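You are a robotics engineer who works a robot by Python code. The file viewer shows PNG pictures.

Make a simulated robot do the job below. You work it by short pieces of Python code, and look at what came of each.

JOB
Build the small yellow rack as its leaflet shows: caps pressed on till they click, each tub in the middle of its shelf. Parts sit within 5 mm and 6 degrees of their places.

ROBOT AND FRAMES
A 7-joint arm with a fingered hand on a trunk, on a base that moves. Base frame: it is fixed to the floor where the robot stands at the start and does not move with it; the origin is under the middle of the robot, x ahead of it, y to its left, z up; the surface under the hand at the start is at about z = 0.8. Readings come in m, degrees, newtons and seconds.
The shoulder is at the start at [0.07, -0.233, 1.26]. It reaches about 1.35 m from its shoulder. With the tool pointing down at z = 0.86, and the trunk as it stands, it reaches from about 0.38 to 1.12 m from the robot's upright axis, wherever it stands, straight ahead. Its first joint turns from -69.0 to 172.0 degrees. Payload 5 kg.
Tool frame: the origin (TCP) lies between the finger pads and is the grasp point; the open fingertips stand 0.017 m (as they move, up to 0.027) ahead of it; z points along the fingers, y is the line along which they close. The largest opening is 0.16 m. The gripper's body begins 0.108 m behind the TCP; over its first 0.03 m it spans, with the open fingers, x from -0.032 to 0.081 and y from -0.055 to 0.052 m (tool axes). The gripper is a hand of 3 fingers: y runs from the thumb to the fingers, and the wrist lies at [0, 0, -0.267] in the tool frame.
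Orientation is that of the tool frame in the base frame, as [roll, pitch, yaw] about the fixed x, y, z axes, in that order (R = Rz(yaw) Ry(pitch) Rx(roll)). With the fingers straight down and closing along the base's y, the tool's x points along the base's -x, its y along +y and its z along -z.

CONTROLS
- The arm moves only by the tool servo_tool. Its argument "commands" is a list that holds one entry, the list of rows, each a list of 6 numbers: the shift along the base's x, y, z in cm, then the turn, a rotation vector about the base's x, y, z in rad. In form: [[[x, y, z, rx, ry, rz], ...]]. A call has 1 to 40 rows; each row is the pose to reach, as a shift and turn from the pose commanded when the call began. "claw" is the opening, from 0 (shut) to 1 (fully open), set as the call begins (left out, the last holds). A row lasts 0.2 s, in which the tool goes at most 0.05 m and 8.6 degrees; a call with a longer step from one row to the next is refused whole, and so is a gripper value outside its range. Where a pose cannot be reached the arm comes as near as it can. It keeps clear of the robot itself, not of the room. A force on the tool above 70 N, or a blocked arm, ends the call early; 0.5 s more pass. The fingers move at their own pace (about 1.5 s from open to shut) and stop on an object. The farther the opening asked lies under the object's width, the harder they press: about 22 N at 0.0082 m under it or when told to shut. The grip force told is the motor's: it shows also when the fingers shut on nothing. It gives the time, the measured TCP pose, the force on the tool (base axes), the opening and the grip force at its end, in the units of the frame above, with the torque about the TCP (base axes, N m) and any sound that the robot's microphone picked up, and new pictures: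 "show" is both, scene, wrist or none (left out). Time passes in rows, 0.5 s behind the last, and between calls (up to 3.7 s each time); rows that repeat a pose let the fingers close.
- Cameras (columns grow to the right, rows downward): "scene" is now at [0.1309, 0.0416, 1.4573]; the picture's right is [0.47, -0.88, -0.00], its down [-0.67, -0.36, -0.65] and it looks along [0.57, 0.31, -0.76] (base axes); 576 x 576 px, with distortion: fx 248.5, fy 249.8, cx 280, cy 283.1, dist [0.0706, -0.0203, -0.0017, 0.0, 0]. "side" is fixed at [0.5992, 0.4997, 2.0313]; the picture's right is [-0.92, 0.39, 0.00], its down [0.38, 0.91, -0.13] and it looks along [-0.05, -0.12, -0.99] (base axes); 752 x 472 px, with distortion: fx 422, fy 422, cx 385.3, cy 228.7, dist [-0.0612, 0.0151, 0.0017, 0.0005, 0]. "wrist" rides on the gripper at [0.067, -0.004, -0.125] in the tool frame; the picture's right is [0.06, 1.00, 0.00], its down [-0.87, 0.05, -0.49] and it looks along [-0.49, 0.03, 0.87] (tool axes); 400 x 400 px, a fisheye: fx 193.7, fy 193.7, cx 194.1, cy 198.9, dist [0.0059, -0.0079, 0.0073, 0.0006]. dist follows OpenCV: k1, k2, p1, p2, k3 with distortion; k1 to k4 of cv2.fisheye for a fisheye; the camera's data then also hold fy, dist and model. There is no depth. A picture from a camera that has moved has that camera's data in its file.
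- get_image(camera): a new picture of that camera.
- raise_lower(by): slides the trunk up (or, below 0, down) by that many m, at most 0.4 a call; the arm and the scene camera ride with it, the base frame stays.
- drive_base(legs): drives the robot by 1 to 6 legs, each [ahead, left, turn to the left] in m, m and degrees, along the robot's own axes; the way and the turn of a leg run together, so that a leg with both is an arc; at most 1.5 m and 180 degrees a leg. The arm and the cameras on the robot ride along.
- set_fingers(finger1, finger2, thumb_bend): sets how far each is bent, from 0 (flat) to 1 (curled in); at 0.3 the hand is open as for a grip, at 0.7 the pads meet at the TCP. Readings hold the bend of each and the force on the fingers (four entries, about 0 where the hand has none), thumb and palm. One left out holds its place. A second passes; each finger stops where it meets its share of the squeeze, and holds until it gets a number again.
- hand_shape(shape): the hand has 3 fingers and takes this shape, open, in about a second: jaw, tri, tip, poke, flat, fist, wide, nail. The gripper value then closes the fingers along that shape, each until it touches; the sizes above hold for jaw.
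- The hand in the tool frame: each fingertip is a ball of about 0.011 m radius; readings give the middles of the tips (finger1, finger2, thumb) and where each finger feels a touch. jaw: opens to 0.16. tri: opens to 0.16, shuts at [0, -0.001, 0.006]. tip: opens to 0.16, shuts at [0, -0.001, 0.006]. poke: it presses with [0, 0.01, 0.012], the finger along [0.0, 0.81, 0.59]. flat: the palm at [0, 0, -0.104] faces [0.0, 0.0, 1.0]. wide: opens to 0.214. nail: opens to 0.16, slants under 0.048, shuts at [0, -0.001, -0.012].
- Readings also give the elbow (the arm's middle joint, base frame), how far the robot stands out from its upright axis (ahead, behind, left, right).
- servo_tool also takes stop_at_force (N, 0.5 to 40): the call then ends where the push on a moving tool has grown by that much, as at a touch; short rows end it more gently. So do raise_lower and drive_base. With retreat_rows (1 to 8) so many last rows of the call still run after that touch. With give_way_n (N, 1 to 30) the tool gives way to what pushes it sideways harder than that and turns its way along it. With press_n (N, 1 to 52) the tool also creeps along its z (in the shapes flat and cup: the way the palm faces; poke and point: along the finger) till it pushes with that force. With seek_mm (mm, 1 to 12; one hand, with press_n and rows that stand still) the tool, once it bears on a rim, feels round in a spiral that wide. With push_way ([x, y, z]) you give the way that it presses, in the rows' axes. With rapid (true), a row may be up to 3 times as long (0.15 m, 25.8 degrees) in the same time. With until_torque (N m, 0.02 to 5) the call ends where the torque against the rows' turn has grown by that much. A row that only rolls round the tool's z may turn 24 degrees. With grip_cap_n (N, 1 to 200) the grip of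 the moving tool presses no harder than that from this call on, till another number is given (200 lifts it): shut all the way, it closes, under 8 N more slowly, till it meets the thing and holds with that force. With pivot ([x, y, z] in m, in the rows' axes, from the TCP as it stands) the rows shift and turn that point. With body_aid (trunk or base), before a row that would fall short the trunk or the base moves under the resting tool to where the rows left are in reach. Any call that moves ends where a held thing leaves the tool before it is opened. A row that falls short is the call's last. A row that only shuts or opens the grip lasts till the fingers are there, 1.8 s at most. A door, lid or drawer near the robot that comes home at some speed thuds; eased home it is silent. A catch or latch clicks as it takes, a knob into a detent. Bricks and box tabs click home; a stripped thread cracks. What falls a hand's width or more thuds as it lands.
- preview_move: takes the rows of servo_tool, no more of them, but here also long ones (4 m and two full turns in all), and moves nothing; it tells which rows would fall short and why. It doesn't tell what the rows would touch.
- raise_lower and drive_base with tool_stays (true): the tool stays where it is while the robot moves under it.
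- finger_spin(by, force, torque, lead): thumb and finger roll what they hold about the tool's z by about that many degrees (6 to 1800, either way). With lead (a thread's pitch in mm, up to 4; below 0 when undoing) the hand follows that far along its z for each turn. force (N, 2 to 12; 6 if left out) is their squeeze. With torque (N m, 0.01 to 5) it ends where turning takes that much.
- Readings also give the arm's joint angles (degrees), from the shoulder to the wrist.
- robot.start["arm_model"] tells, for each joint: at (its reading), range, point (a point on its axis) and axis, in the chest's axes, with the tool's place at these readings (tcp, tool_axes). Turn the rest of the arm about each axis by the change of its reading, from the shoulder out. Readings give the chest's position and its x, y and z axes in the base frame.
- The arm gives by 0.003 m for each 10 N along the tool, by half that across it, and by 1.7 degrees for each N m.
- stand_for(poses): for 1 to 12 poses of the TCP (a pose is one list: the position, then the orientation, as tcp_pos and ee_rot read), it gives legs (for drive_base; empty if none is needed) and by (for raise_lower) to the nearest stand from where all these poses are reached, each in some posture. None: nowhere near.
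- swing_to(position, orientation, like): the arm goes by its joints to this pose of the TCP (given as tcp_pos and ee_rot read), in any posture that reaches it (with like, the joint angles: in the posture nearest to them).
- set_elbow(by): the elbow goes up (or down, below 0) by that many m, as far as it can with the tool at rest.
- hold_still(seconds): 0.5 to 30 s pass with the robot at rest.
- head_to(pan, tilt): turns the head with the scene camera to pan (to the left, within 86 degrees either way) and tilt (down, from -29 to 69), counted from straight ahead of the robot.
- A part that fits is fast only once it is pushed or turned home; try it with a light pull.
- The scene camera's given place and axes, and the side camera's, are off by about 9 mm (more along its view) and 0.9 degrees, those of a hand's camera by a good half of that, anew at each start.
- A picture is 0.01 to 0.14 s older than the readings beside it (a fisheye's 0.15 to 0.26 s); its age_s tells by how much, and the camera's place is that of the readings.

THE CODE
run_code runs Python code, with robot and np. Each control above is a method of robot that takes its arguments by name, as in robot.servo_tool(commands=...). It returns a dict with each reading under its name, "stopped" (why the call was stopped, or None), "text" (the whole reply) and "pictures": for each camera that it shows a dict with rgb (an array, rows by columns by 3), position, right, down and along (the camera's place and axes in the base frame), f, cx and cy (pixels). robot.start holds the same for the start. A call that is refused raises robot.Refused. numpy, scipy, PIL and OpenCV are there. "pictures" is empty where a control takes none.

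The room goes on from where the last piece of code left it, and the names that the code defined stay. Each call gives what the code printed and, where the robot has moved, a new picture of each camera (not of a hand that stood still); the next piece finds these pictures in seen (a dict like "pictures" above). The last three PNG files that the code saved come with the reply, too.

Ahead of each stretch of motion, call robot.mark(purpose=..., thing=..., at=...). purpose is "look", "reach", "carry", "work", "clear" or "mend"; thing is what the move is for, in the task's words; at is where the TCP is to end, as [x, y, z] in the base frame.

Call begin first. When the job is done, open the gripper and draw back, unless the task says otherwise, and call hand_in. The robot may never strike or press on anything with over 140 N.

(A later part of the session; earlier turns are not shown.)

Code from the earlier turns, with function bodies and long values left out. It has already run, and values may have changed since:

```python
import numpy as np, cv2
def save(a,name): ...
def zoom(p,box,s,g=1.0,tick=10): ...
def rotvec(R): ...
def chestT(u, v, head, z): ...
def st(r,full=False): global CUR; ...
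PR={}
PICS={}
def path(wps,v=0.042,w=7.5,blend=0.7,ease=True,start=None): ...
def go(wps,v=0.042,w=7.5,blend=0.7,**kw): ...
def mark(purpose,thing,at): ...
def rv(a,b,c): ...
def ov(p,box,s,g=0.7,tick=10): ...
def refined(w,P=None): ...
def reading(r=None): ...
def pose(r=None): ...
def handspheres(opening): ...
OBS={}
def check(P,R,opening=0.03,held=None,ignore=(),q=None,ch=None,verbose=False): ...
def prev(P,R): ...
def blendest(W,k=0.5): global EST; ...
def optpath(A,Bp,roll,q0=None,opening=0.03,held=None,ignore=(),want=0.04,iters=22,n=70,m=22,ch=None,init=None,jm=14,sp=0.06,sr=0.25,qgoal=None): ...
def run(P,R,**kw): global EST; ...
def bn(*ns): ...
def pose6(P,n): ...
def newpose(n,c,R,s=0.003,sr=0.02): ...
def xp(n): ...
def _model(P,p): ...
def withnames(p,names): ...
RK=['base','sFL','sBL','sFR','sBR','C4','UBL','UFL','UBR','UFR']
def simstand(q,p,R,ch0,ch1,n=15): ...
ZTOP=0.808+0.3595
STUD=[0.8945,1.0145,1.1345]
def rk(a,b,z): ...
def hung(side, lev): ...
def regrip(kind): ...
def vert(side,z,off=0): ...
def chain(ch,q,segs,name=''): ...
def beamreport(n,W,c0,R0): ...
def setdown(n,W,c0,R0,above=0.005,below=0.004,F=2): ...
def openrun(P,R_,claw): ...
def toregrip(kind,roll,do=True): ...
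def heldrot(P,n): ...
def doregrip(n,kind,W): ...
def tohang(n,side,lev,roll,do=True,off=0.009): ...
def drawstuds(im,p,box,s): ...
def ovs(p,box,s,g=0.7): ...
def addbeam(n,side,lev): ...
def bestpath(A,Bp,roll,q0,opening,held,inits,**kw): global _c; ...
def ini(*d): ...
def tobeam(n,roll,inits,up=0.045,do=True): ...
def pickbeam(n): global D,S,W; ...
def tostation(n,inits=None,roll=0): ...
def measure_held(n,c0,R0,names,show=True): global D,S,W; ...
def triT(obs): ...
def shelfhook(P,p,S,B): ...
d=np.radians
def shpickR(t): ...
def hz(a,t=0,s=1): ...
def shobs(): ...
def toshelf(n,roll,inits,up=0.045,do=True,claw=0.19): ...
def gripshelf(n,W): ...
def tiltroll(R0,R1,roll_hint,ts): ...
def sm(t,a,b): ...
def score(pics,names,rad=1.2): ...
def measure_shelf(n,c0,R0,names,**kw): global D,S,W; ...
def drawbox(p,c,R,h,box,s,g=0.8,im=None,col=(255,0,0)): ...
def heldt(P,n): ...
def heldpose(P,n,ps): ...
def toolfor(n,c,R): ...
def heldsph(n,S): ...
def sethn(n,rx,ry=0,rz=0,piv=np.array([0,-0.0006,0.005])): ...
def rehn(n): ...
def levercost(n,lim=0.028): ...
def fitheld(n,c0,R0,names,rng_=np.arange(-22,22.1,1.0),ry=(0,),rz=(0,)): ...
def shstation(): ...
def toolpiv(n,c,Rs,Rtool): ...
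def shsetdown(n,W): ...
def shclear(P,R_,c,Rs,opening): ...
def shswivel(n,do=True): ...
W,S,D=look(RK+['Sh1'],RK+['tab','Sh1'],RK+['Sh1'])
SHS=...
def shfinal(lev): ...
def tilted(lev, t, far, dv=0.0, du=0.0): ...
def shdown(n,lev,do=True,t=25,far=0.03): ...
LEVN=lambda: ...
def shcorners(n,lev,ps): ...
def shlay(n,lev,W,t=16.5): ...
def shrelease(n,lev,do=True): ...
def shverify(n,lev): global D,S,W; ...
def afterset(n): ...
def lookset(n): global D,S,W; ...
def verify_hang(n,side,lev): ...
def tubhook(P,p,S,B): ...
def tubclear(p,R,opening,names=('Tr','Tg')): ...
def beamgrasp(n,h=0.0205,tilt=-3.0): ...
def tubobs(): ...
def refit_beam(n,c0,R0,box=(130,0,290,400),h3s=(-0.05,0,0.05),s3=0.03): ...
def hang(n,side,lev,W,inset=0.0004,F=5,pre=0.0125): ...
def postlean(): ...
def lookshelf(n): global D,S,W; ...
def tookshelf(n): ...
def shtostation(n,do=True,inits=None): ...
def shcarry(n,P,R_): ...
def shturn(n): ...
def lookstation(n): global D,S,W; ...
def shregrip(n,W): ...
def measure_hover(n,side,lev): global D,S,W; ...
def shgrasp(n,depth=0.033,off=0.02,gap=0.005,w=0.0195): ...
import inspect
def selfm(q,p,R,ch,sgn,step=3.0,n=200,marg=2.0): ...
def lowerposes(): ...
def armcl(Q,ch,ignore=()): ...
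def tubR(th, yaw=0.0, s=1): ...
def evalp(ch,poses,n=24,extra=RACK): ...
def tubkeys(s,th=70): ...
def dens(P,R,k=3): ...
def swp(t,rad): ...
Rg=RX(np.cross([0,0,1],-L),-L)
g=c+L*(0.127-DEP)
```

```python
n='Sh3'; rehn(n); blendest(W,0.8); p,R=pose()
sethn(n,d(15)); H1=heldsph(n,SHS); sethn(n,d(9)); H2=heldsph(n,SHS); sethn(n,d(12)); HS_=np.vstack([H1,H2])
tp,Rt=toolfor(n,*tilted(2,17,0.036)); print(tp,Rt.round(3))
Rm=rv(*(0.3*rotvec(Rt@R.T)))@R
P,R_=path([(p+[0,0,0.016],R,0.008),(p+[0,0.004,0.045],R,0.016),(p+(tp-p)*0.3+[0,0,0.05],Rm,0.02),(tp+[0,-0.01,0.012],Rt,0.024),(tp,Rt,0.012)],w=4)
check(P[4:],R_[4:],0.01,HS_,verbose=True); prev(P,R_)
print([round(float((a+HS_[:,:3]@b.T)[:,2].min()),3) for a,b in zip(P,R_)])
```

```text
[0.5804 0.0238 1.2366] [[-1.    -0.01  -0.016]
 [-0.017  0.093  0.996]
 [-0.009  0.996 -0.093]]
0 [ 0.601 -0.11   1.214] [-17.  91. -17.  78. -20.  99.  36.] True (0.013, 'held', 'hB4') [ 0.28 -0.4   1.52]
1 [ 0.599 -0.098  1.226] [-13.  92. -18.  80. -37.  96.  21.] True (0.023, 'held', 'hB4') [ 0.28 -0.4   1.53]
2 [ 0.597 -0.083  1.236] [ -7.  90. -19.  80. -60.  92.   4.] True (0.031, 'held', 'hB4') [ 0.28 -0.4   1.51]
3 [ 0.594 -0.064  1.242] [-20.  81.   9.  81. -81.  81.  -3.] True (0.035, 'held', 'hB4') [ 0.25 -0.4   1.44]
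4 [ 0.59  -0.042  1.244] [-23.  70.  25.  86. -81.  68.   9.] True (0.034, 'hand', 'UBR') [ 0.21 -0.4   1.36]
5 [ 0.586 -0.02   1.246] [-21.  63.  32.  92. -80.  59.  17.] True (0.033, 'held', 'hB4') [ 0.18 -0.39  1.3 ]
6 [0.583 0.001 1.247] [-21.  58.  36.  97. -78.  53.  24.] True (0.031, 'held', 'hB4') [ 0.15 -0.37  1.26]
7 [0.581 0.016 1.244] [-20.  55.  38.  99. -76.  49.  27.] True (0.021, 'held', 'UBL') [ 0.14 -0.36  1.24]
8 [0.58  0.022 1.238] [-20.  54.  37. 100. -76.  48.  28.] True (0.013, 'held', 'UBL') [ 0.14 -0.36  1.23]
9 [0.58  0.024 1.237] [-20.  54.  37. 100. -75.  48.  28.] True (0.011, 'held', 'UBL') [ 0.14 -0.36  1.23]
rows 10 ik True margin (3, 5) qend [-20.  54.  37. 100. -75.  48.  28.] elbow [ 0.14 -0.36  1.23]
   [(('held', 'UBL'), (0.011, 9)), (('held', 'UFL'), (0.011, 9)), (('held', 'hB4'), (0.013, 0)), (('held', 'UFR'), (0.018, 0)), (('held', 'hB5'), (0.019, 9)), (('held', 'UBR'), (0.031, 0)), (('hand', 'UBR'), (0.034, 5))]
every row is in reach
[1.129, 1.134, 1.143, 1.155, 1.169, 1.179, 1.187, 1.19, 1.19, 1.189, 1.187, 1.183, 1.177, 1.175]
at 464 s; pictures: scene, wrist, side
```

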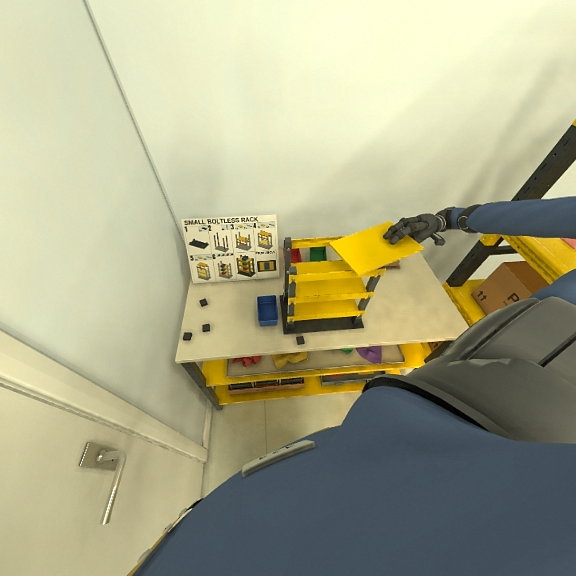

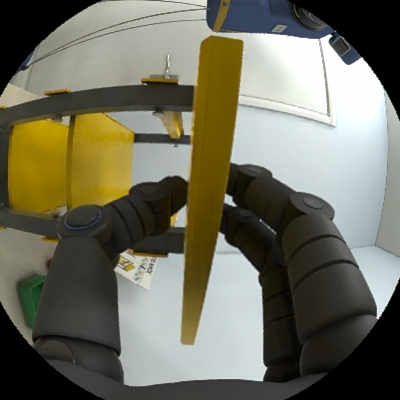

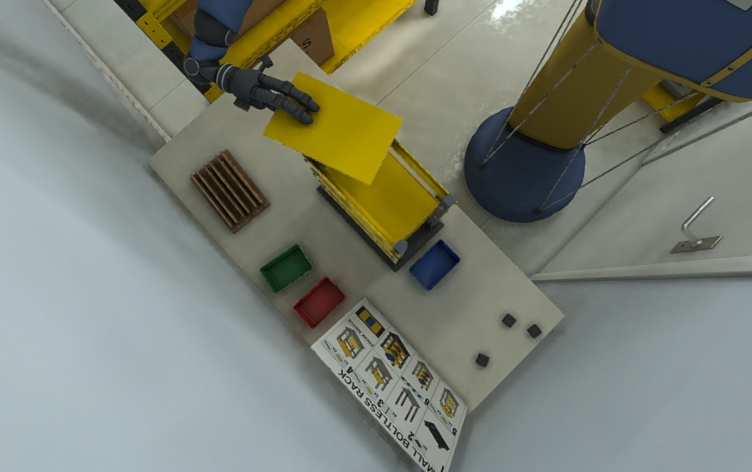

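```python
P,R_=path([(p+[0,0,0.016],R,0.008),(p+[0,0.001,0.048],R,0.014),(p+(tp-p)*0.3+[0,0,0.053],Rm,0.018),(tp+[0,-0.01,0.014],Rt,0.022),(tp+[0,0,0.002],Rt,0.012)],w=3.5)
if prev(P,R_):
    mark('carry','shelf',toolpiv(n,*shfinal(2),Rt)); r=run(P,R_); print(r['touch'],r['finger forces'])
```

```text
every row is in reach
t 469.0 tcpT [0.5788 0.0224 1.2385] rot [95.3, 0.6, -158.4] F [ 1.2  0.4 -1.8] M [-0.13 -0.   -0.02] w 0.0048 g 22.8 q [-28.5, 59.1, 37.0, 101.6, -64.1, 52.9, 31.6] chz 1.5367 stopped None
[[0.0149, 0.0054, 0.0047], [-0.0152, 0.0047, 0.005], [-0.0003, -0.0058, 0.0068]] [11.4, 11.4, 0.0, 0.0, 24.8, 0.0]
at 469 s; pictures: scene, wrist, side
```

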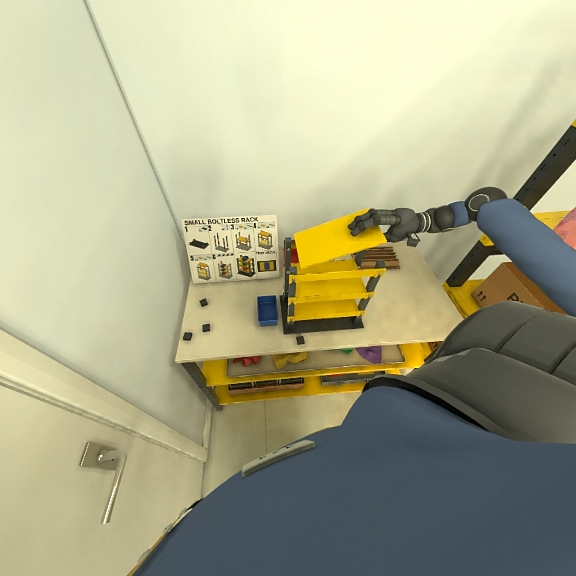

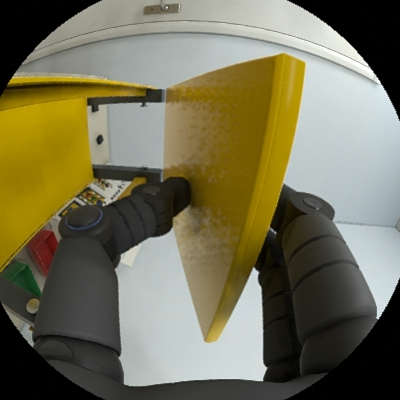

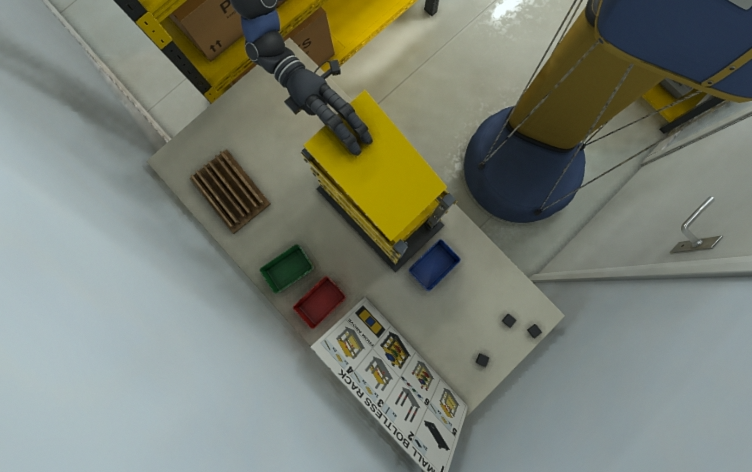

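```python
measure_shelf('Sh3',*shfinal(2),RK+LEVN(),rng_=np.arange(8,17.1,1.0),ry=(-1.5,0,1.5),rz=(-1.5,0,1.5)); shcorners('Sh3',2,refined(W)); save(ov(W,(60,30,340,370),2.8,0.9),'a.png'); save(ov(D,(280,70,480,290),4,0.9),'b.png')
```

```text
[(198, 14.0, 0.0, 0.0), (195, 14.0, 0.0, 1.5), (181, 13.0, 0.0, -1.5), (172, 15.0, 0.0, 0.0), (172, 15.0, 0.0, 1.5)]
W86_0=-0.0±0.4  W86_1=-0.1±0.3  W86_2=0.3±0.3  W86_3=1.4±0.7  W86_4=-2.0±1.2  W86_5=3.4±0.9  S86_0=0.0±0.4  S86_1=0.1±0.4  S86_2=0.1±0.4  S86_3=0.4±0.5  S86_4=0.4±0.5  S86_5=-0.4±0.7  Sh3h0=-0.6±0.1  Sh3h1=1.1±0.1  Sh3h2=0.5±0.2  Sh3h3=2.2±1.3  Sh3h4=5.9±1.3  Sh3h5=5.4±1.3
tool [0.5796 0.0222 1.2385] rd [0.5788 0.0224 1.2385] est [0.5804 0.0238 1.2386]
shelf-target mm [-0.4 -1.6 74.2] rot deg [-19.12   0.42   0.22]
in hand deg [14.1  0.4  0.3]
    far front [-80.7 116.7  33.7]
    far back [ 78.6 117.2  32.4]
    near front [ -79.5 -123.4  116.9]
    near back [  79.8 -123.   115.7]
at 469 s; pictures: a.png, b.png
```

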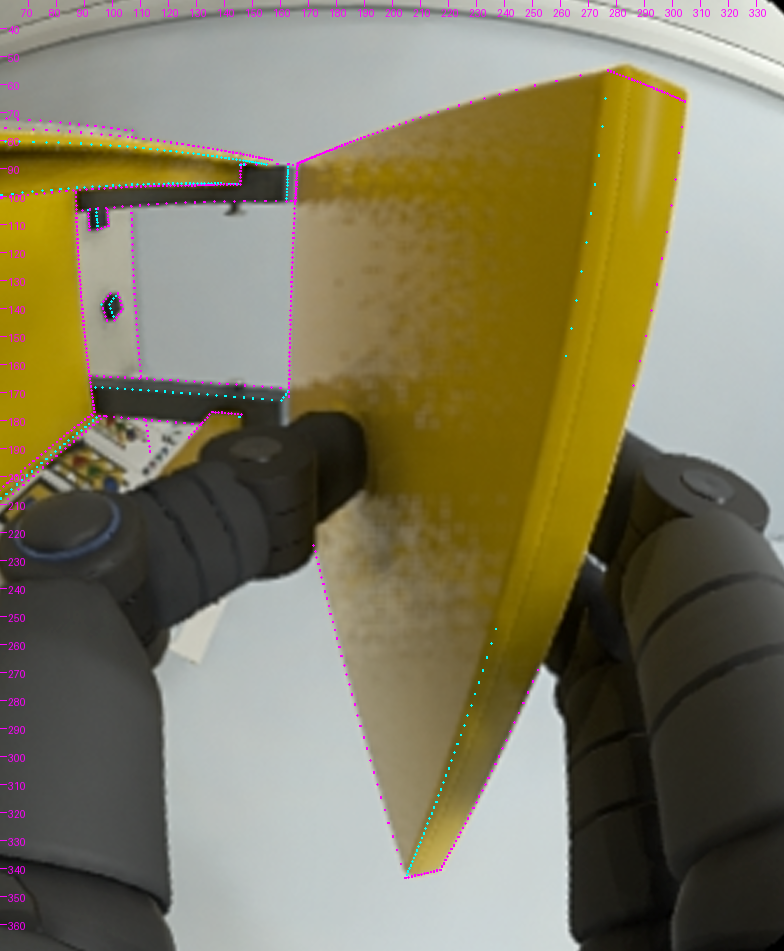

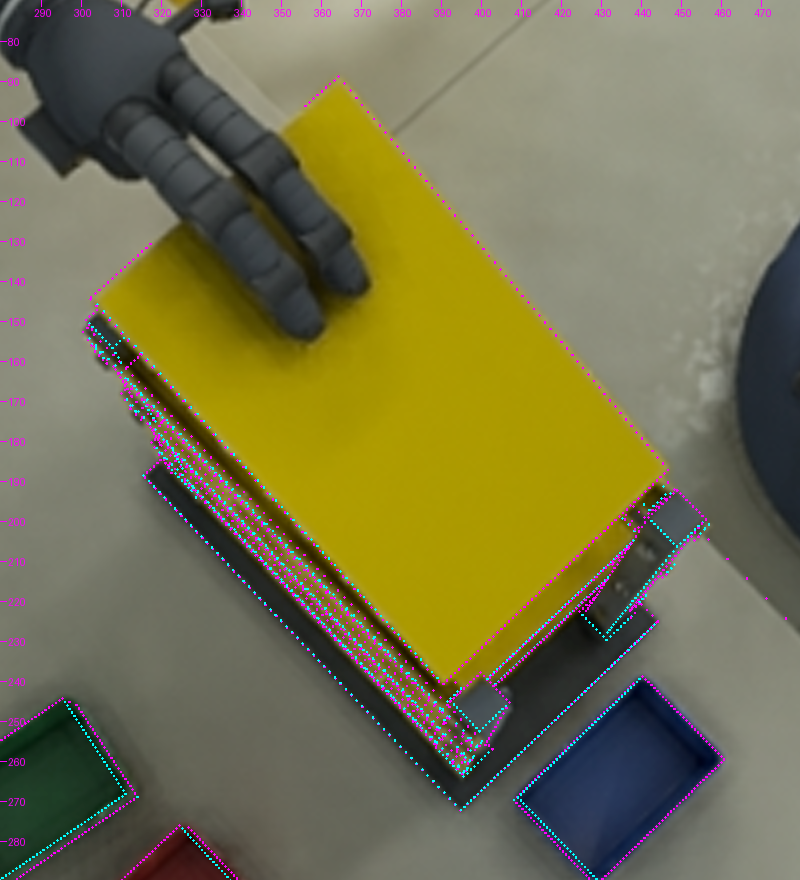

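```python
e,Rt=shlay('Sh3',2,W,t=17.5)
print(r['wrist_force'],CUR['wrist_force'])
if abs(CUR['wrist_force'][2])<3:
    r=go([(e-[0,0,0.006],Rt)],v=0.003,blend=0,stop_at_force=4); print('rest',((reading()[0]-e)*1000).round(1),r['touch'])
```

```text
rows 11 ik True margin (20, 5) qend [-27.  59.  26.  96. -61.  55.  24.] elbow [ 0.14 -0.38  1.27]
   [(('hand', 'hB4'), (0.021, 10)), (('hand', 'UFR'), (0.022, 8)), (('hand', 'UBR'), (0.035, 10)), (('hand', 'hB5'), (0.046, 7)), (('hand', 'sSh2'), (0.056, 10))]
[[0.5797 0.0226 1.2358]
 [0.5797 0.0209 1.1574]] [0.5797 0.0208 1.1463]
t 471.6 tcpT [0.5785 0.018  1.1588] rot [93.6, 1.1, -158.4] F [ 0.5  0.1 -1.8] M [ 0.01  0.05 -0.02] w 0.0039 g 22.5 q [-27.7, 59.2, 27.3, 95.8, -61.3, 55.5, 23.1] chz 1.5367 stopped None
   reading-est [-0.0012 -0.0029  0.0014] 0.32
[[0.0148, 0.0032, 0.0062], [-0.015, 0.0028, 0.0061], [0.0003, -0.0065, 0.0053]]
[1.0, 0.8, -1.8] [0.4, 0.3, -1.8]
t 473.3 tcpT [0.5786 0.02   1.1493] rot [93.5, 0.9, -158.4] F [ 0.7 -0.5 -2.1] M [ 0.04 -0.    0.  ] w 0.0043 g 21.5 q [-27.4, 59.3, 26.1, 95.1, -60.9, 55.7, 22.3] chz 1.5366 stopped stopped in row 6: the force on the tool changed by as much as was asked; the commanded pose now lies on the row's line, as far along as the tool got
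rest [-1.1 -0.8  3. ] [[0.0151, 0.0037, 0.0055], [-0.0151, 0.0026, 0.0056], [0.0002, -0.0072, 0.0047]]
at 473 s; pictures: scene, wrist, side
```

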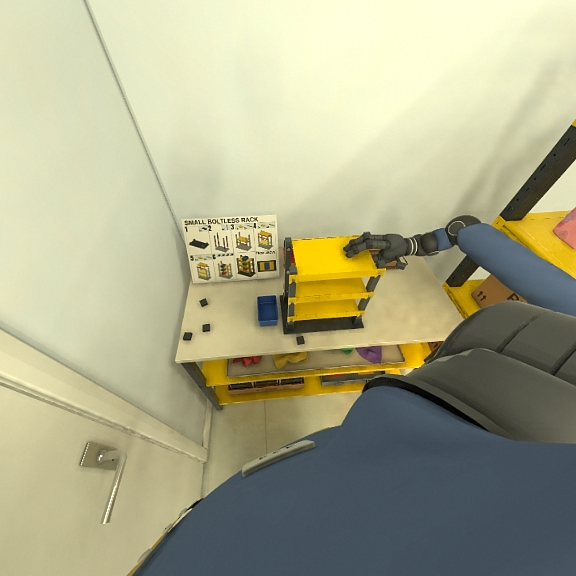

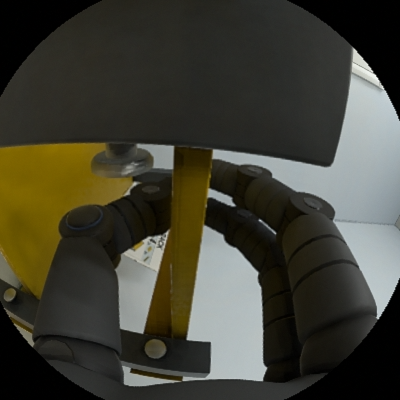

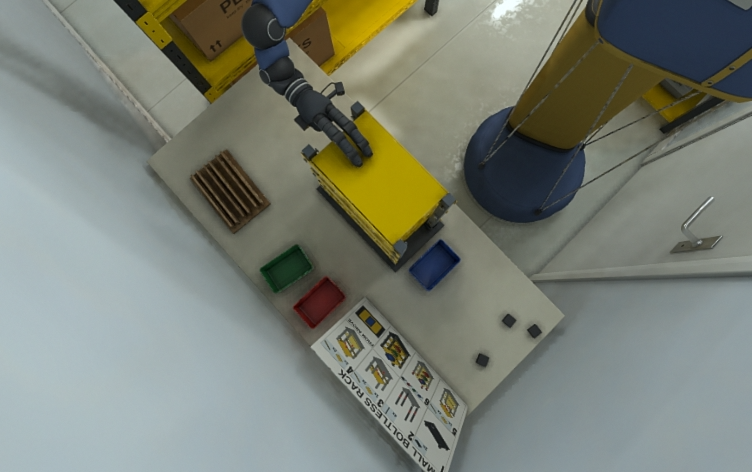

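```python
r=shrelease('Sh3',2)
```

```text
[0.009 0.01  0.01  0.011 0.03  0.05  0.055]
rows 7 ik True margin (18, 5) qend [-39.  70.  28.  82. -66.  72.   9.] elbow [ 0.16 -0.42  1.37]
   [(('hand', 'UFR'), (0.021, 3)), (('hand', 'hB4'), (0.025, 0)), (('hand', 'UBR'), (0.03, 3)), (('hand', 'sSh2'), (0.044, 0)), (('hand', 'hB5'), (0.05, 3))]
every row is in reach
t 476.2 tcpT [ 0.5798 -0.1166  1.1519] rot [93.8, 1.2, -158.4] F [ 0.4 -0.5 -0.3] M [-0.01 -0.03 -0.03] w 0.0324 g 0.1 q [-40.0, 69.6, 29.3, 82.1, -66.2, 72.1, 7.6] chz 1.5367 stopped None
at 476 s; pictures: scene, wrist, side
```

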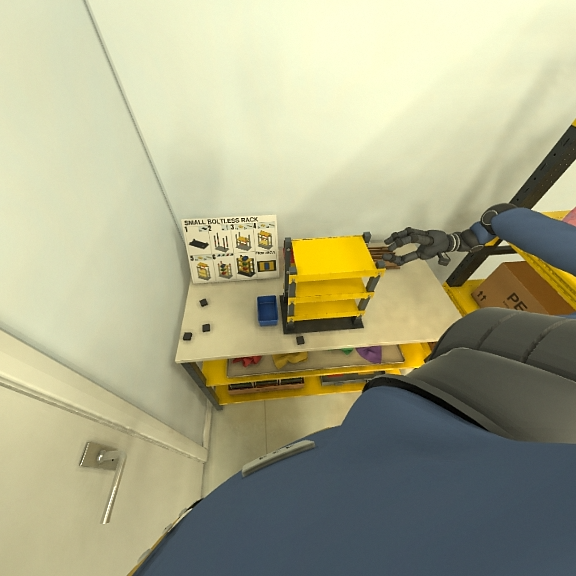

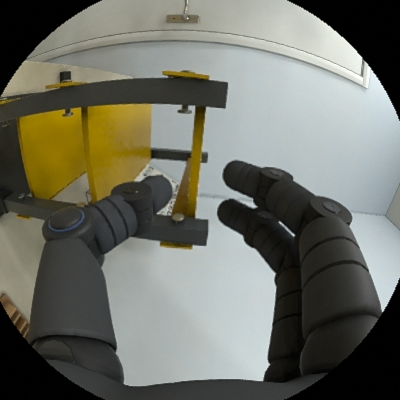

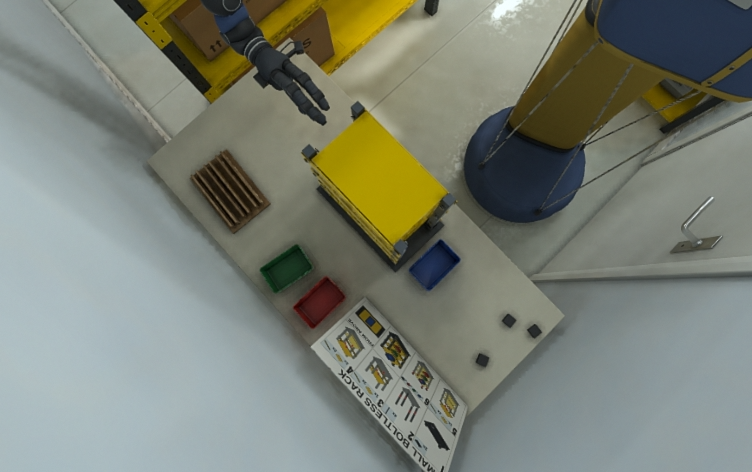

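```python
shverify('Sh3',2); save(ov(W,(110,50,260,270),4.5,0.9),'a.png'); save(ov(S,(270,220,400,345),7,0.9),'b.png'); save(ov(D,(290,90,470,280),5,0.9),'c.png')
```

```text
W87_0=-1.0±0.2  W87_1=0.9±0.2  W87_2=3.2±0.2  W87_3=0.6±0.8  W87_4=-1.1±0.8  W87_5=2.4±0.6  S87_0=0.0±0.4  S87_1=-0.0±0.4  S87_2=0.4±0.4  S87_3=0.2±0.5  S87_4=0.3±0.5  S87_5=-0.7±0.7  Sh3sx0=579.7±0.2  Sh3sx1=80.7±0.2  Sh3sx2=1146.5±0.2  Sh3sx3=-2.7±1.4  Sh3sx4=3.1±2.3  Sh3sx5=1.4±1.9
offset mm [-2.1  0.   0. ] [-0.15  0.18  0.08]
at 476 s; pictures: a.png, b.png, c.png
```

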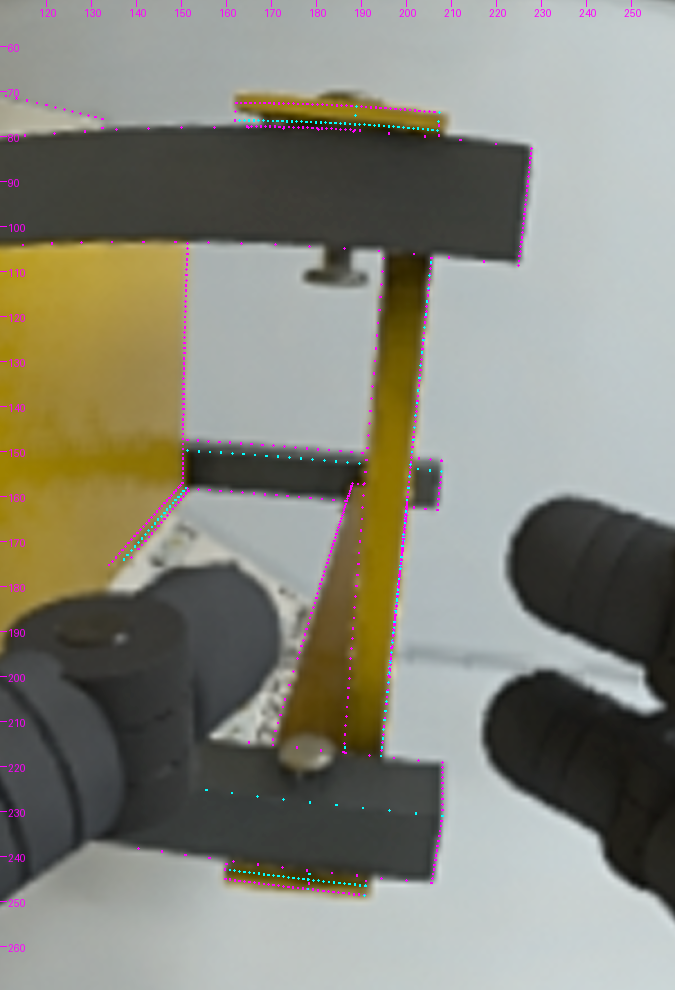

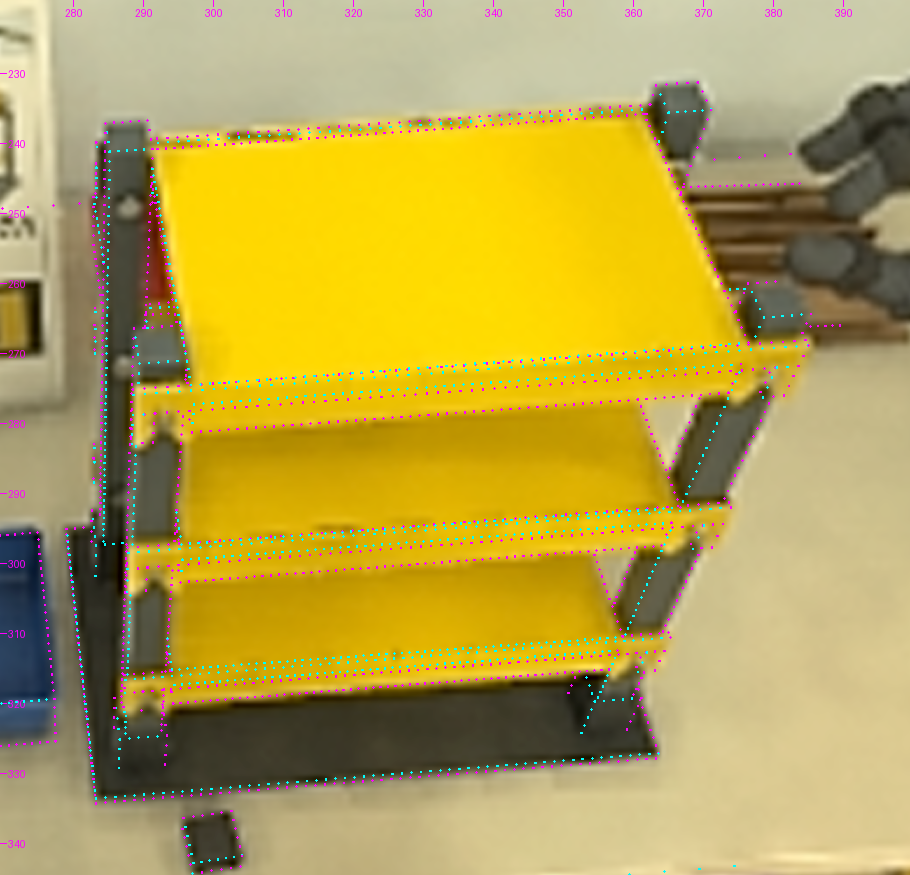

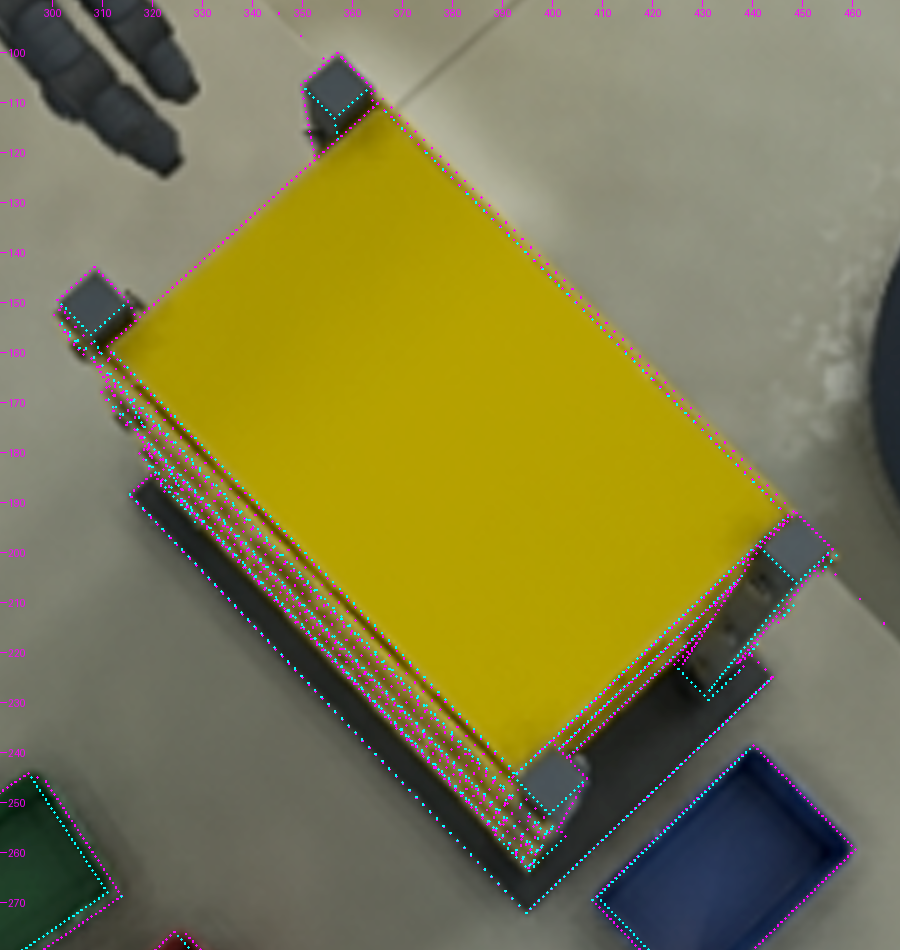

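```python
for n in ('B1','B6','B4'):
    c,R=pose6(PR,n+'s') if n+'sx0' in PR else (None,None); print(n,c,None if R is None else R.round(2))
print({k:round(PR[k],4) for k in ('bB','bL','bH','bT','bD','bU','bF','tL','tW','tH')}); print(OBS['hB1'],OBS['hB6'],OBS['stand'])
def tubkeys2(s=1):
    A=np.array
    return [(A([0.885,0.128,0.84]),tubR(75,0.015,s)),(A([0.865,0.041,0.836]),tubR(72,-0.147,s)),(A([0.58,0.042,1.19]),tubR(75,0,s)),(A([0.552,0.081,1.184]),tubR(20,0,s)),
            (A([0.39,0.06,1.19]),tubR(25,0.35,s)),(A([0.385,0.081,1.07]),tubR(20,0,s)),(A([0.385,0.081,0.95]),tubR(20,0,s)),(A([0.542,0.081,1.064]),tubR(20,0,s)),(A([0.542,0.081,0.944]),tubR(20,0,s)),
            (A([0.585,0.312,0.836]),tubR(80,0,s)),(A([0.582,0.08,1.19]),tubR(80,0,s))]
res=[]
for u in (-0.34,-0.28,-0.22,-0.148):
  for v in (0.12,0.2,0.285,0.36):
    for h in (0,25,45,60):
        ch1=chestT(u,v,h,1.536); sc,q,c,nm=evalp(ch1,tubkeys2(1),n=40); res.append((sc.min(),u,v,h,sc.round(0)))
res.sort(key=lambda a:-a[0])
for x in res[:20]: print(round(x[0]),*x[1:])
print([x for x in res if x[1:4]==(-0.148,0.285,25)])
```

```text
B1 None None
B6 None None
B4 None None
{'bB': np.float64(0.2512), 'bL': np.float64(0.3069), 'bH': np.float64(0.0198), 'bT': np.float64(0.0032), 'bD': np.float64(0.0153), 'bU': np.float64(0.0194), 'bF': np.float64(0.0151), 'tL': np.float64(0.1223), 'tW': np.float64(0.081), 'tH': np.float64(0.0492)}
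((np.float64(0.4958580159290704), np.float64(0.5138580159290704)), (np.float64(-0.07598248363323916), np.float64(0.23401751636676082)), (np.float64(0.8755), np.float64(0.9115))) ((np.float64(0.49539399166107334), np.float64(0.5133939916610734)), (np.float64(-0.07505447717211111), np.float64(0.2349455228278889)), (np.float64(0.9955), np.float64(1.0315))) ((0.801, 0.951), (-0.364, -0.15600000000000003), (0.7989999999999999, 0.841))
3 -0.28 0.36 60 [20. 15. 20. 10.  5.  3.  9.  9. 15. 18. 20.]
3 -0.34 0.285 60 [17. 14. 20. 12.  3.  7. 11. 18. 18. 20. 20.]
2 -0.22 0.36 60 [20. 19. 20.  4.  2.  2.  5. 12. 10. 18. 20.]
2 -0.28 0.36 45 [20. 15. 20.  9.  2.  6. 17. 15. 18. 18. 20.]
1 -0.28 0.36 25 [16. 13. 20. 12.  1.  7. 20. 18. 18. 19. 20.]
-5 -0.34 0.36 60 [16. -5. 20. 16.  9. 10. 15. 18. 18. 19. 20.]
-18 -0.34 0.285 45 [ 15. -18.  20.  13.   1.   7.  14.  18.  18.  16.  20.]
-18 -0.34 0.36 45 [ 15. -18.  20.  15.   6.   9.  20.  18.  18.  19.  20.]
-38 -0.22 0.36 0 [-38. -19.  20.  15.   2.   9.  20.  18.  18.  19.  19.]
-50 -0.34 0.12 0 [-50. -50.  13.  20.  12.  20.  20.  18.  18.   6.  20.]
-50 -0.34 0.12 25 [-50. -42.  17.  20.   1.  13.  20.  18.  18.  20.  18.]
-50 -0.34 0.12 45 [ 13.  13.  20.  13. -50.   7.  20.  18.  18.  18.  20.]
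-50 -0.34 0.12 60 [ 18.  15.  20.  10. -50.   5.  18.  17.  18.  17.  20.]
-50 -0.34 0.2 0 [-50. -50.  20.  20.  11.  20.  20.  18.  18.  15.  15.]
-50 -0.34 0.2 25 [-50. -38.  17.  18.   1.  11.  20.  18.  18.  20.  15.]
-50 -0.34 0.2 45 [ 16.  11.  20.  12. -50.   7.  11.  18.  18.  20.  20.]
-50 -0.34 0.2 60 [ 18.  14.  20.  10. -50.   5.  18.  16.  18.  20.  20.]
-50 -0.34 0.285 0 [-50. -50.  17.  20.  11.  19.  20.  18.  18.  17.  20.]
-50 -0.34 0.285 25 [-50. -38.  20.  17.   3.  11.  20.  18.  18.  20.  20.]
-50 -0.34 0.36 0 [-50. -50.  17.  20.  14.  19.  20.  18.  18.  17.  15.]
[(np.float64(-50.0), -0.148, 0.285, 25, array([ 20.,  20.,  14., -50., -50., -50.,  13.,   7.,  18.,  16.,  16.]))]
at 476 s; pictures: none, as the robot has not moved
```

```python
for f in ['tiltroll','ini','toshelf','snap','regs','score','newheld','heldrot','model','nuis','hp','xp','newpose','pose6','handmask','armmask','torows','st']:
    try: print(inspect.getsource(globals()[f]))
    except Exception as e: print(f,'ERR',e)
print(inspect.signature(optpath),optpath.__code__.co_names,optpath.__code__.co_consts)
save(zoom(D,(240,220,440,380),5) if False else ov(D,(240,220,440,380),5,0.9),'a.png')
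```

```text
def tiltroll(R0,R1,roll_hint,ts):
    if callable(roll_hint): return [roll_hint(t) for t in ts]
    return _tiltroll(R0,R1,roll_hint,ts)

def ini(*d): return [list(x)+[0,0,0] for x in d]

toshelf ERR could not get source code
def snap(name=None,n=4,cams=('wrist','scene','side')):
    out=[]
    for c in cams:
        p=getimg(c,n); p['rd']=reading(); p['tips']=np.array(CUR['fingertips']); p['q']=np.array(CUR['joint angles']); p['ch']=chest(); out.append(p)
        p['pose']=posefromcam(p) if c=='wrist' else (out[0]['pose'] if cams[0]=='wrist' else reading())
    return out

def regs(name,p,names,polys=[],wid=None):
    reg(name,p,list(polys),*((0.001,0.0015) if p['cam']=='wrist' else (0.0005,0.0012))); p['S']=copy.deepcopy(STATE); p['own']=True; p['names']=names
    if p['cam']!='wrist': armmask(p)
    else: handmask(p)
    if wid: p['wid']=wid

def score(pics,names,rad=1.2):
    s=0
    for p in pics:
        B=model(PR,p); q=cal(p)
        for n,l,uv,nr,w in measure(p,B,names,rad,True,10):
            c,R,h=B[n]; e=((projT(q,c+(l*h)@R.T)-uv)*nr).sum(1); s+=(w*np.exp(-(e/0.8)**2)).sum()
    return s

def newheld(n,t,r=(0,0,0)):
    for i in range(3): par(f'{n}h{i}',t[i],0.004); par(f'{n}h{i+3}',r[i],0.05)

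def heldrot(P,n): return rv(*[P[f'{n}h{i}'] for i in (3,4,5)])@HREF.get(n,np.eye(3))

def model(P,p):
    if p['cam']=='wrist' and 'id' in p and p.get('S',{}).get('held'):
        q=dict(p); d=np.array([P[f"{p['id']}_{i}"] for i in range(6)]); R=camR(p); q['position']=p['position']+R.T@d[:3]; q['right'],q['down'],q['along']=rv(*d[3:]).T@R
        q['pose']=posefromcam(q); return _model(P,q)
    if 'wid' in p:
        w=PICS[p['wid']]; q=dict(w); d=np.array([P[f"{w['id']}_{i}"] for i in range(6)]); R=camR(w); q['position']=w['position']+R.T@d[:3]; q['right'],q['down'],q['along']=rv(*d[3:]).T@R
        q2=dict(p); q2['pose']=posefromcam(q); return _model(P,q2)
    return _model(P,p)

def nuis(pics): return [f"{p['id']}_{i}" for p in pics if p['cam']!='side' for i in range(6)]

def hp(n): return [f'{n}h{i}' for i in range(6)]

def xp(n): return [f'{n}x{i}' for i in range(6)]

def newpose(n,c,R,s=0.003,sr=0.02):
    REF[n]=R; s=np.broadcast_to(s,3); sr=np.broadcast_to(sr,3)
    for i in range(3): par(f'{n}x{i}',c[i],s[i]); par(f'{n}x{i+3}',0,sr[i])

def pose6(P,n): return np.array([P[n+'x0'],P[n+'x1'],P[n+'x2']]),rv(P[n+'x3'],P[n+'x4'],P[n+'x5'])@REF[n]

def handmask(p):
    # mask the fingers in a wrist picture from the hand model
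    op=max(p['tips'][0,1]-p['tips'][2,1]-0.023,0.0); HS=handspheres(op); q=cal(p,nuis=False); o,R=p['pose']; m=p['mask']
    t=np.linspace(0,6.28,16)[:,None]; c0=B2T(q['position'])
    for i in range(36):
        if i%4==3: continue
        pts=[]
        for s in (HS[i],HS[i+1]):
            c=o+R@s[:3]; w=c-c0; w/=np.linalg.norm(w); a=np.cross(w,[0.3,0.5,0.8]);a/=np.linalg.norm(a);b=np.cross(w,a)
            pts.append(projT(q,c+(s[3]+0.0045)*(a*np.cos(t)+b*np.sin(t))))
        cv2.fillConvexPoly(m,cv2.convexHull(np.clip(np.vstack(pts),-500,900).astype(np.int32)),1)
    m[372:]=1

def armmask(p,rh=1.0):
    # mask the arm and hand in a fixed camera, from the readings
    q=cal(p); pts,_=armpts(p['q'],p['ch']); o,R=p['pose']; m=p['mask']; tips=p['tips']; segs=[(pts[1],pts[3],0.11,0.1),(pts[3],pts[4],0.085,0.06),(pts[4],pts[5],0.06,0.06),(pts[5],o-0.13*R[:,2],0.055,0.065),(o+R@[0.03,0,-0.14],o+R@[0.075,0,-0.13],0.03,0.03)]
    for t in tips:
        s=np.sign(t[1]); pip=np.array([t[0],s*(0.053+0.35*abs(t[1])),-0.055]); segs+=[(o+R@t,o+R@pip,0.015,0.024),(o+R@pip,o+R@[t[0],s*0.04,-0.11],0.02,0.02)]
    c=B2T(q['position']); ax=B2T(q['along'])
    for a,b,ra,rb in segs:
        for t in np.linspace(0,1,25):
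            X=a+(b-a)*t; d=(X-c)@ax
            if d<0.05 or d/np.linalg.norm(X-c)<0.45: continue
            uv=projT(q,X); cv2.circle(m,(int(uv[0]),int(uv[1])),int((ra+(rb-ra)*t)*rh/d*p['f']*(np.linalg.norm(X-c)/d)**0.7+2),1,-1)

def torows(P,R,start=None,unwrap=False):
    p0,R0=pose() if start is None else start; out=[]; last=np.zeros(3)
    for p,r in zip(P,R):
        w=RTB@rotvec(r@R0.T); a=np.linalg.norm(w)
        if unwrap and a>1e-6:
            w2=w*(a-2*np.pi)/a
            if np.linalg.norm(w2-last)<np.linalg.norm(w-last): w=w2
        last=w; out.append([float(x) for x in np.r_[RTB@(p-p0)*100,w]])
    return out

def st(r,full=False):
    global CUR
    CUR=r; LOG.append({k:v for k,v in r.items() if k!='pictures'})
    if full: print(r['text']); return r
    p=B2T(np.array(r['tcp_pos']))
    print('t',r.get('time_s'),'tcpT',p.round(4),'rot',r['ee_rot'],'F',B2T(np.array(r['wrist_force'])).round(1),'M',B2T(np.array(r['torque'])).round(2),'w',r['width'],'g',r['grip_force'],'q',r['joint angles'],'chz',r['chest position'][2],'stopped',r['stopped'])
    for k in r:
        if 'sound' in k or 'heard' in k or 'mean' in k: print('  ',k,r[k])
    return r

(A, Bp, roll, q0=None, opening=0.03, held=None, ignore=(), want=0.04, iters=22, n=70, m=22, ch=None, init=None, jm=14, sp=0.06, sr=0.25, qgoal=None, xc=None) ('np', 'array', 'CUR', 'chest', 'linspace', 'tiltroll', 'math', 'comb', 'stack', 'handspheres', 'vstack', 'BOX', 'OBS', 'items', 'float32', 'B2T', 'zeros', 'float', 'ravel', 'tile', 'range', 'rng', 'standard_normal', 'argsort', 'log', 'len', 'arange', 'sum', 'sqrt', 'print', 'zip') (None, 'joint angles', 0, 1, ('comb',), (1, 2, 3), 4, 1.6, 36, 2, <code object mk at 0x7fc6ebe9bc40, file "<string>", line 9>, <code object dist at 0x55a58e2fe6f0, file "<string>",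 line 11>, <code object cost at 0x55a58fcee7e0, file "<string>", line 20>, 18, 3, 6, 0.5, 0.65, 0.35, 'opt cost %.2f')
at 476 s; pictures: a.png
```

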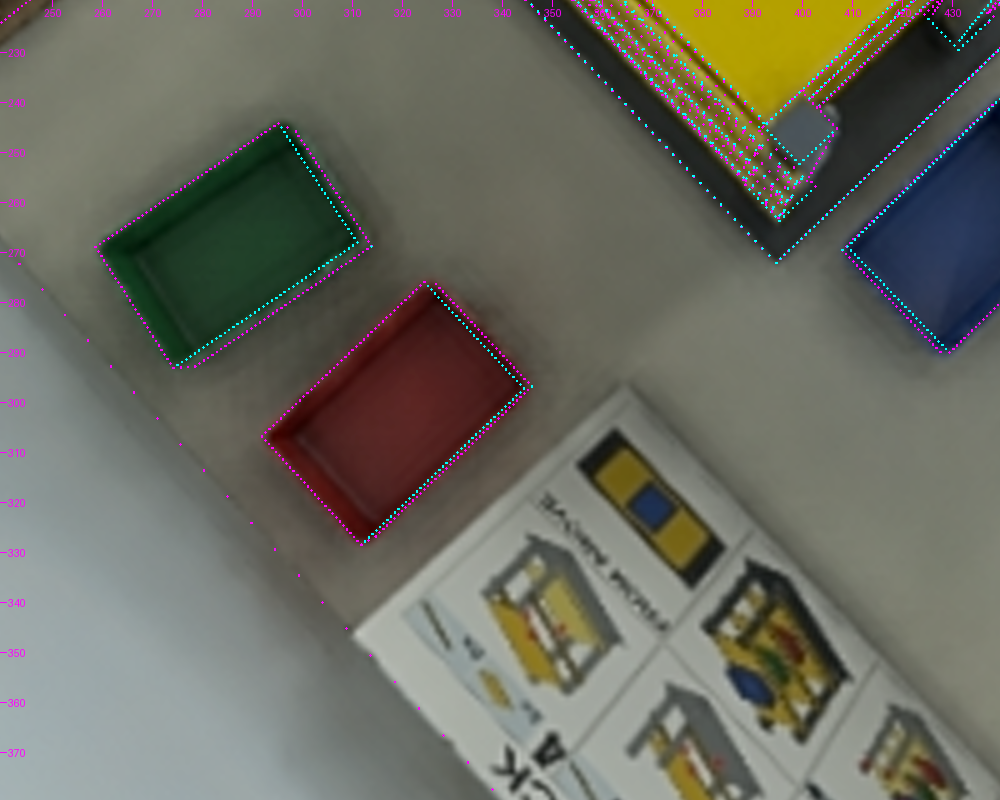

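```python
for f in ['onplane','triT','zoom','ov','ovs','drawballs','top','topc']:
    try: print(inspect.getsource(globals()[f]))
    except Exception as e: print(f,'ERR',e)
save(zoom(S,(170,205,300,300),7),'a.png')
print([(k,PICS[k]['pose'][0].round(2)) for k in PICS if k.startswith('W')][-45:])
```

```text
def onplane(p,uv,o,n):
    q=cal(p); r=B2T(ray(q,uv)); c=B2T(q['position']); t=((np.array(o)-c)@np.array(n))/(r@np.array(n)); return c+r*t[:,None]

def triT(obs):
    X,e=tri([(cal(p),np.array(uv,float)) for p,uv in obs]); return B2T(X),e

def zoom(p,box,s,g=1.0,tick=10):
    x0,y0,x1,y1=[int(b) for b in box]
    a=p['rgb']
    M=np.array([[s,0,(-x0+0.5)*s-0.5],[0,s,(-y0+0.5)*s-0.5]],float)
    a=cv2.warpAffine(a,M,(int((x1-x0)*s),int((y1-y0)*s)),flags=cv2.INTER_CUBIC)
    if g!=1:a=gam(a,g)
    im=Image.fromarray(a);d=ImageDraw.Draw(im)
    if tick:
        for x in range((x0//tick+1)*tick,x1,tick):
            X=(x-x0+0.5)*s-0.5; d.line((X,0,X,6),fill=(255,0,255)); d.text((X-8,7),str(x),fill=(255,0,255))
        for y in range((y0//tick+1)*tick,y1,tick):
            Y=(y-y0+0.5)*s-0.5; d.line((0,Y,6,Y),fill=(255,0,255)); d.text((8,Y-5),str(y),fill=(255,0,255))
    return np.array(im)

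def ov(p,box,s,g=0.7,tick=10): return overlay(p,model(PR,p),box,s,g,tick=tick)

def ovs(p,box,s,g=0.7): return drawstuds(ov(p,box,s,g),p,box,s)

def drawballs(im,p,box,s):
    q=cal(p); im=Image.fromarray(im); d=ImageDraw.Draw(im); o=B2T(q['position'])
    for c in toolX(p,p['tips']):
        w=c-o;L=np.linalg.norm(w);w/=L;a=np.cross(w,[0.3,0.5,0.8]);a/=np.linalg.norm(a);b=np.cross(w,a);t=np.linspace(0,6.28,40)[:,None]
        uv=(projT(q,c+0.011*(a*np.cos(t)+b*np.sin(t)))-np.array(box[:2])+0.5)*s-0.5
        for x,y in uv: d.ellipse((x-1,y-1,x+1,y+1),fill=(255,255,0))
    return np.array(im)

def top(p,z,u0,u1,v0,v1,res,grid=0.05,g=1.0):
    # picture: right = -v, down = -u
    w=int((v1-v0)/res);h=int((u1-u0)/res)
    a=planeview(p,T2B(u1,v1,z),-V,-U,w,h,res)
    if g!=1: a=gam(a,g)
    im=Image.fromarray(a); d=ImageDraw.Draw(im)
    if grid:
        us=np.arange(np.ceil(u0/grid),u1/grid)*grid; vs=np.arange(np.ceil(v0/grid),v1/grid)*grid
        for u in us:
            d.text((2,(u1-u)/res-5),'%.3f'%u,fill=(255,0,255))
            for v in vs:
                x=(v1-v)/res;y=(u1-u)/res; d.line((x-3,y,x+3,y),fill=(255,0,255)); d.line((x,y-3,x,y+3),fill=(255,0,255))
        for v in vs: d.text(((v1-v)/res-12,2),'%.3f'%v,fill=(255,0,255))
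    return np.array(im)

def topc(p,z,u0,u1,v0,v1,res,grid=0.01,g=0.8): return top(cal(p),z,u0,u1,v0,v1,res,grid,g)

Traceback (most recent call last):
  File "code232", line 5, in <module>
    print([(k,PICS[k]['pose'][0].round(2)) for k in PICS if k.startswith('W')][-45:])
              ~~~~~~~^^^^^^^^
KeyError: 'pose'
at 476 s; pictures: a.png
```

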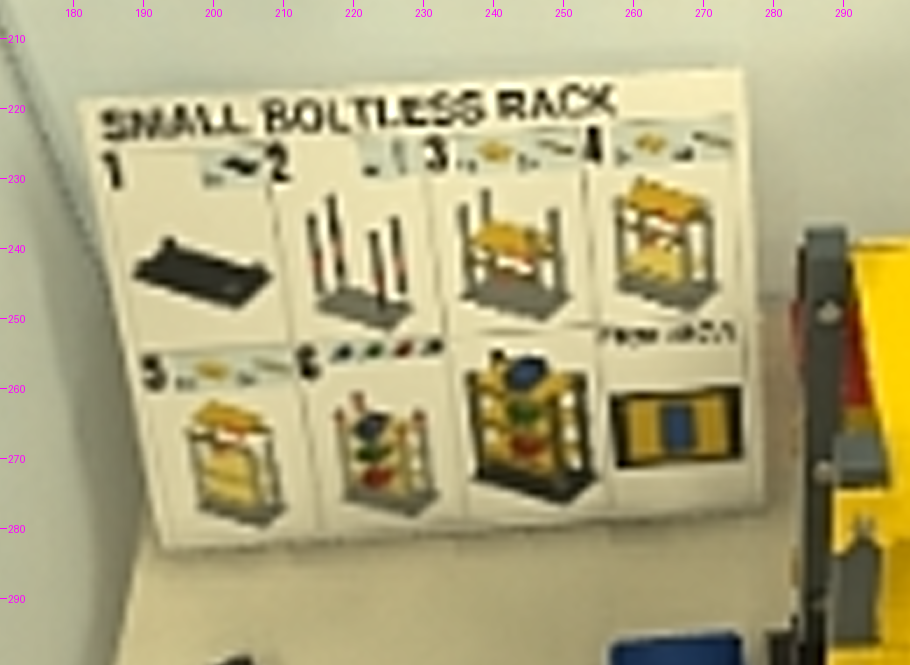

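```python
Lb,e1=triT([(D,(364.5,296)),(S,(278.6,277))]); Lt,e2=triT([(D,(310,346.5)),(S,(275.6,214.3))]); print(Lb,e1,Lt,e2)
def leafcl(p,R,op):
    HS=handspheres(op); X=p+HS[:,:3]@R.T; e=(Lt-Lb)/np.linalg.norm(Lt-Lb); ev=np.cross(e,[0,0,1]); ev=np.array([0,1.0,0]); ev-=e*(ev@e); nrm=np.cross(e,ev)
    l=np.c_[(X-Lb)@e,(X-Lb)@ev,(X-Lb)@nrm]; dd=np.sqrt(np.maximum(-l[:,0],0)**2+np.maximum(l[:,0]-np.linalg.norm(Lt-Lb),0)**2+np.maximum(-l[:,1],0)**2+l[:,2]**2)
    return round(float((dd-HS[:,3]).min()),4)
cr,Rr=pose6(PR,'Tr'); print(cr,pose6(PR,'Tg')[0])
for th in (65,80,90):
    for off in (0.03,0.0,-0.03):
        for op in (0.092,0.1):
            Rg=tubR(th,0.015); g=cr+[-off,0,0.036]; print(th,off,op,[leafcl(g-Rg[:,2]*s,Rg,op) for s in (0,0.03,0.06,0.1)],tubclear(g,Rg,op))
```

```text
[0.7899 0.2435 0.8078] [array([0.37, 0.44]), array([ 0.33, -0.01])] [0.9423 0.2446 1.0629] [array([0.01, 0.01]), array([ 0.01, -0.  ])]
[0.8926 0.1678 0.8   ] [0.8993 0.0357 0.8   ]
65 0.03 0.092 [-0.0046, -0.0027, 0.0019, 0.0185] [0.0049, 0.0074]
65 0.03 0.1 [-0.0062, -0.004, -0.0009, 0.0161] [0.0089, 0.0046]
65 0.0 0.092 [0.0019, -0.004, -0.003, 0.0052] [0.0045, 0.0115]
65 0.0 0.1 [0.0012, -0.0056, -0.004, 0.0023] [0.0085, 0.0088]
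65 -0.03 0.092 [0.0137, 0.0024, -0.0034, -0.0025] [0.0041, 0.0155]
65 -0.03 0.1 [0.0133, 0.0017, -0.005, -0.0043] [0.0081, 0.0129]
80 0.03 0.092 [-0.0062, -0.0067, -0.0033, 0.0069] [0.0049, 0.0089]
80 0.03 0.1 [-0.0071, -0.0078, -0.0052, 0.004] [0.0089, 0.0059]
80 0.0 0.092 [0.0061, -0.0052, -0.0034, -0.0029] [0.0045, 0.0131]
80 0.0 0.1 [0.0054, -0.0063, -0.0048, -0.0048] [0.0085, 0.0101]
80 -0.03 0.092 [0.0189, 0.0106, -0.0007, -0.0035] [0.0041, 0.0172]
80 -0.03 0.1 [0.0189, 0.01, -0.0016, -0.0046] [0.0081, 0.0143]
90 0.03 0.092 [-0.0052, -0.0039, -0.0069, -0.0018] [0.0049, 0.0095]
90 0.03 0.1 [-0.0062, -0.0051, -0.0079, -0.0042] [0.0089, 0.0065]
90 0.0 0.092 [0.0127, 0.0027, -0.0064, -0.0051] [0.0045, 0.0137]
90 0.0 0.1 [0.0122, 0.002, -0.0074, -0.0061] [0.0085, 0.0107]
90 -0.03 0.092 [0.0255, 0.0191, 0.0089, -0.0047] [0.0041, 0.018]
90 -0.03 0.1 [0.0255, 0.0188, 0.0083, -0.0058] [0.0081, 0.015]
at 476 s; pictures: none, as the robot has not moved
```

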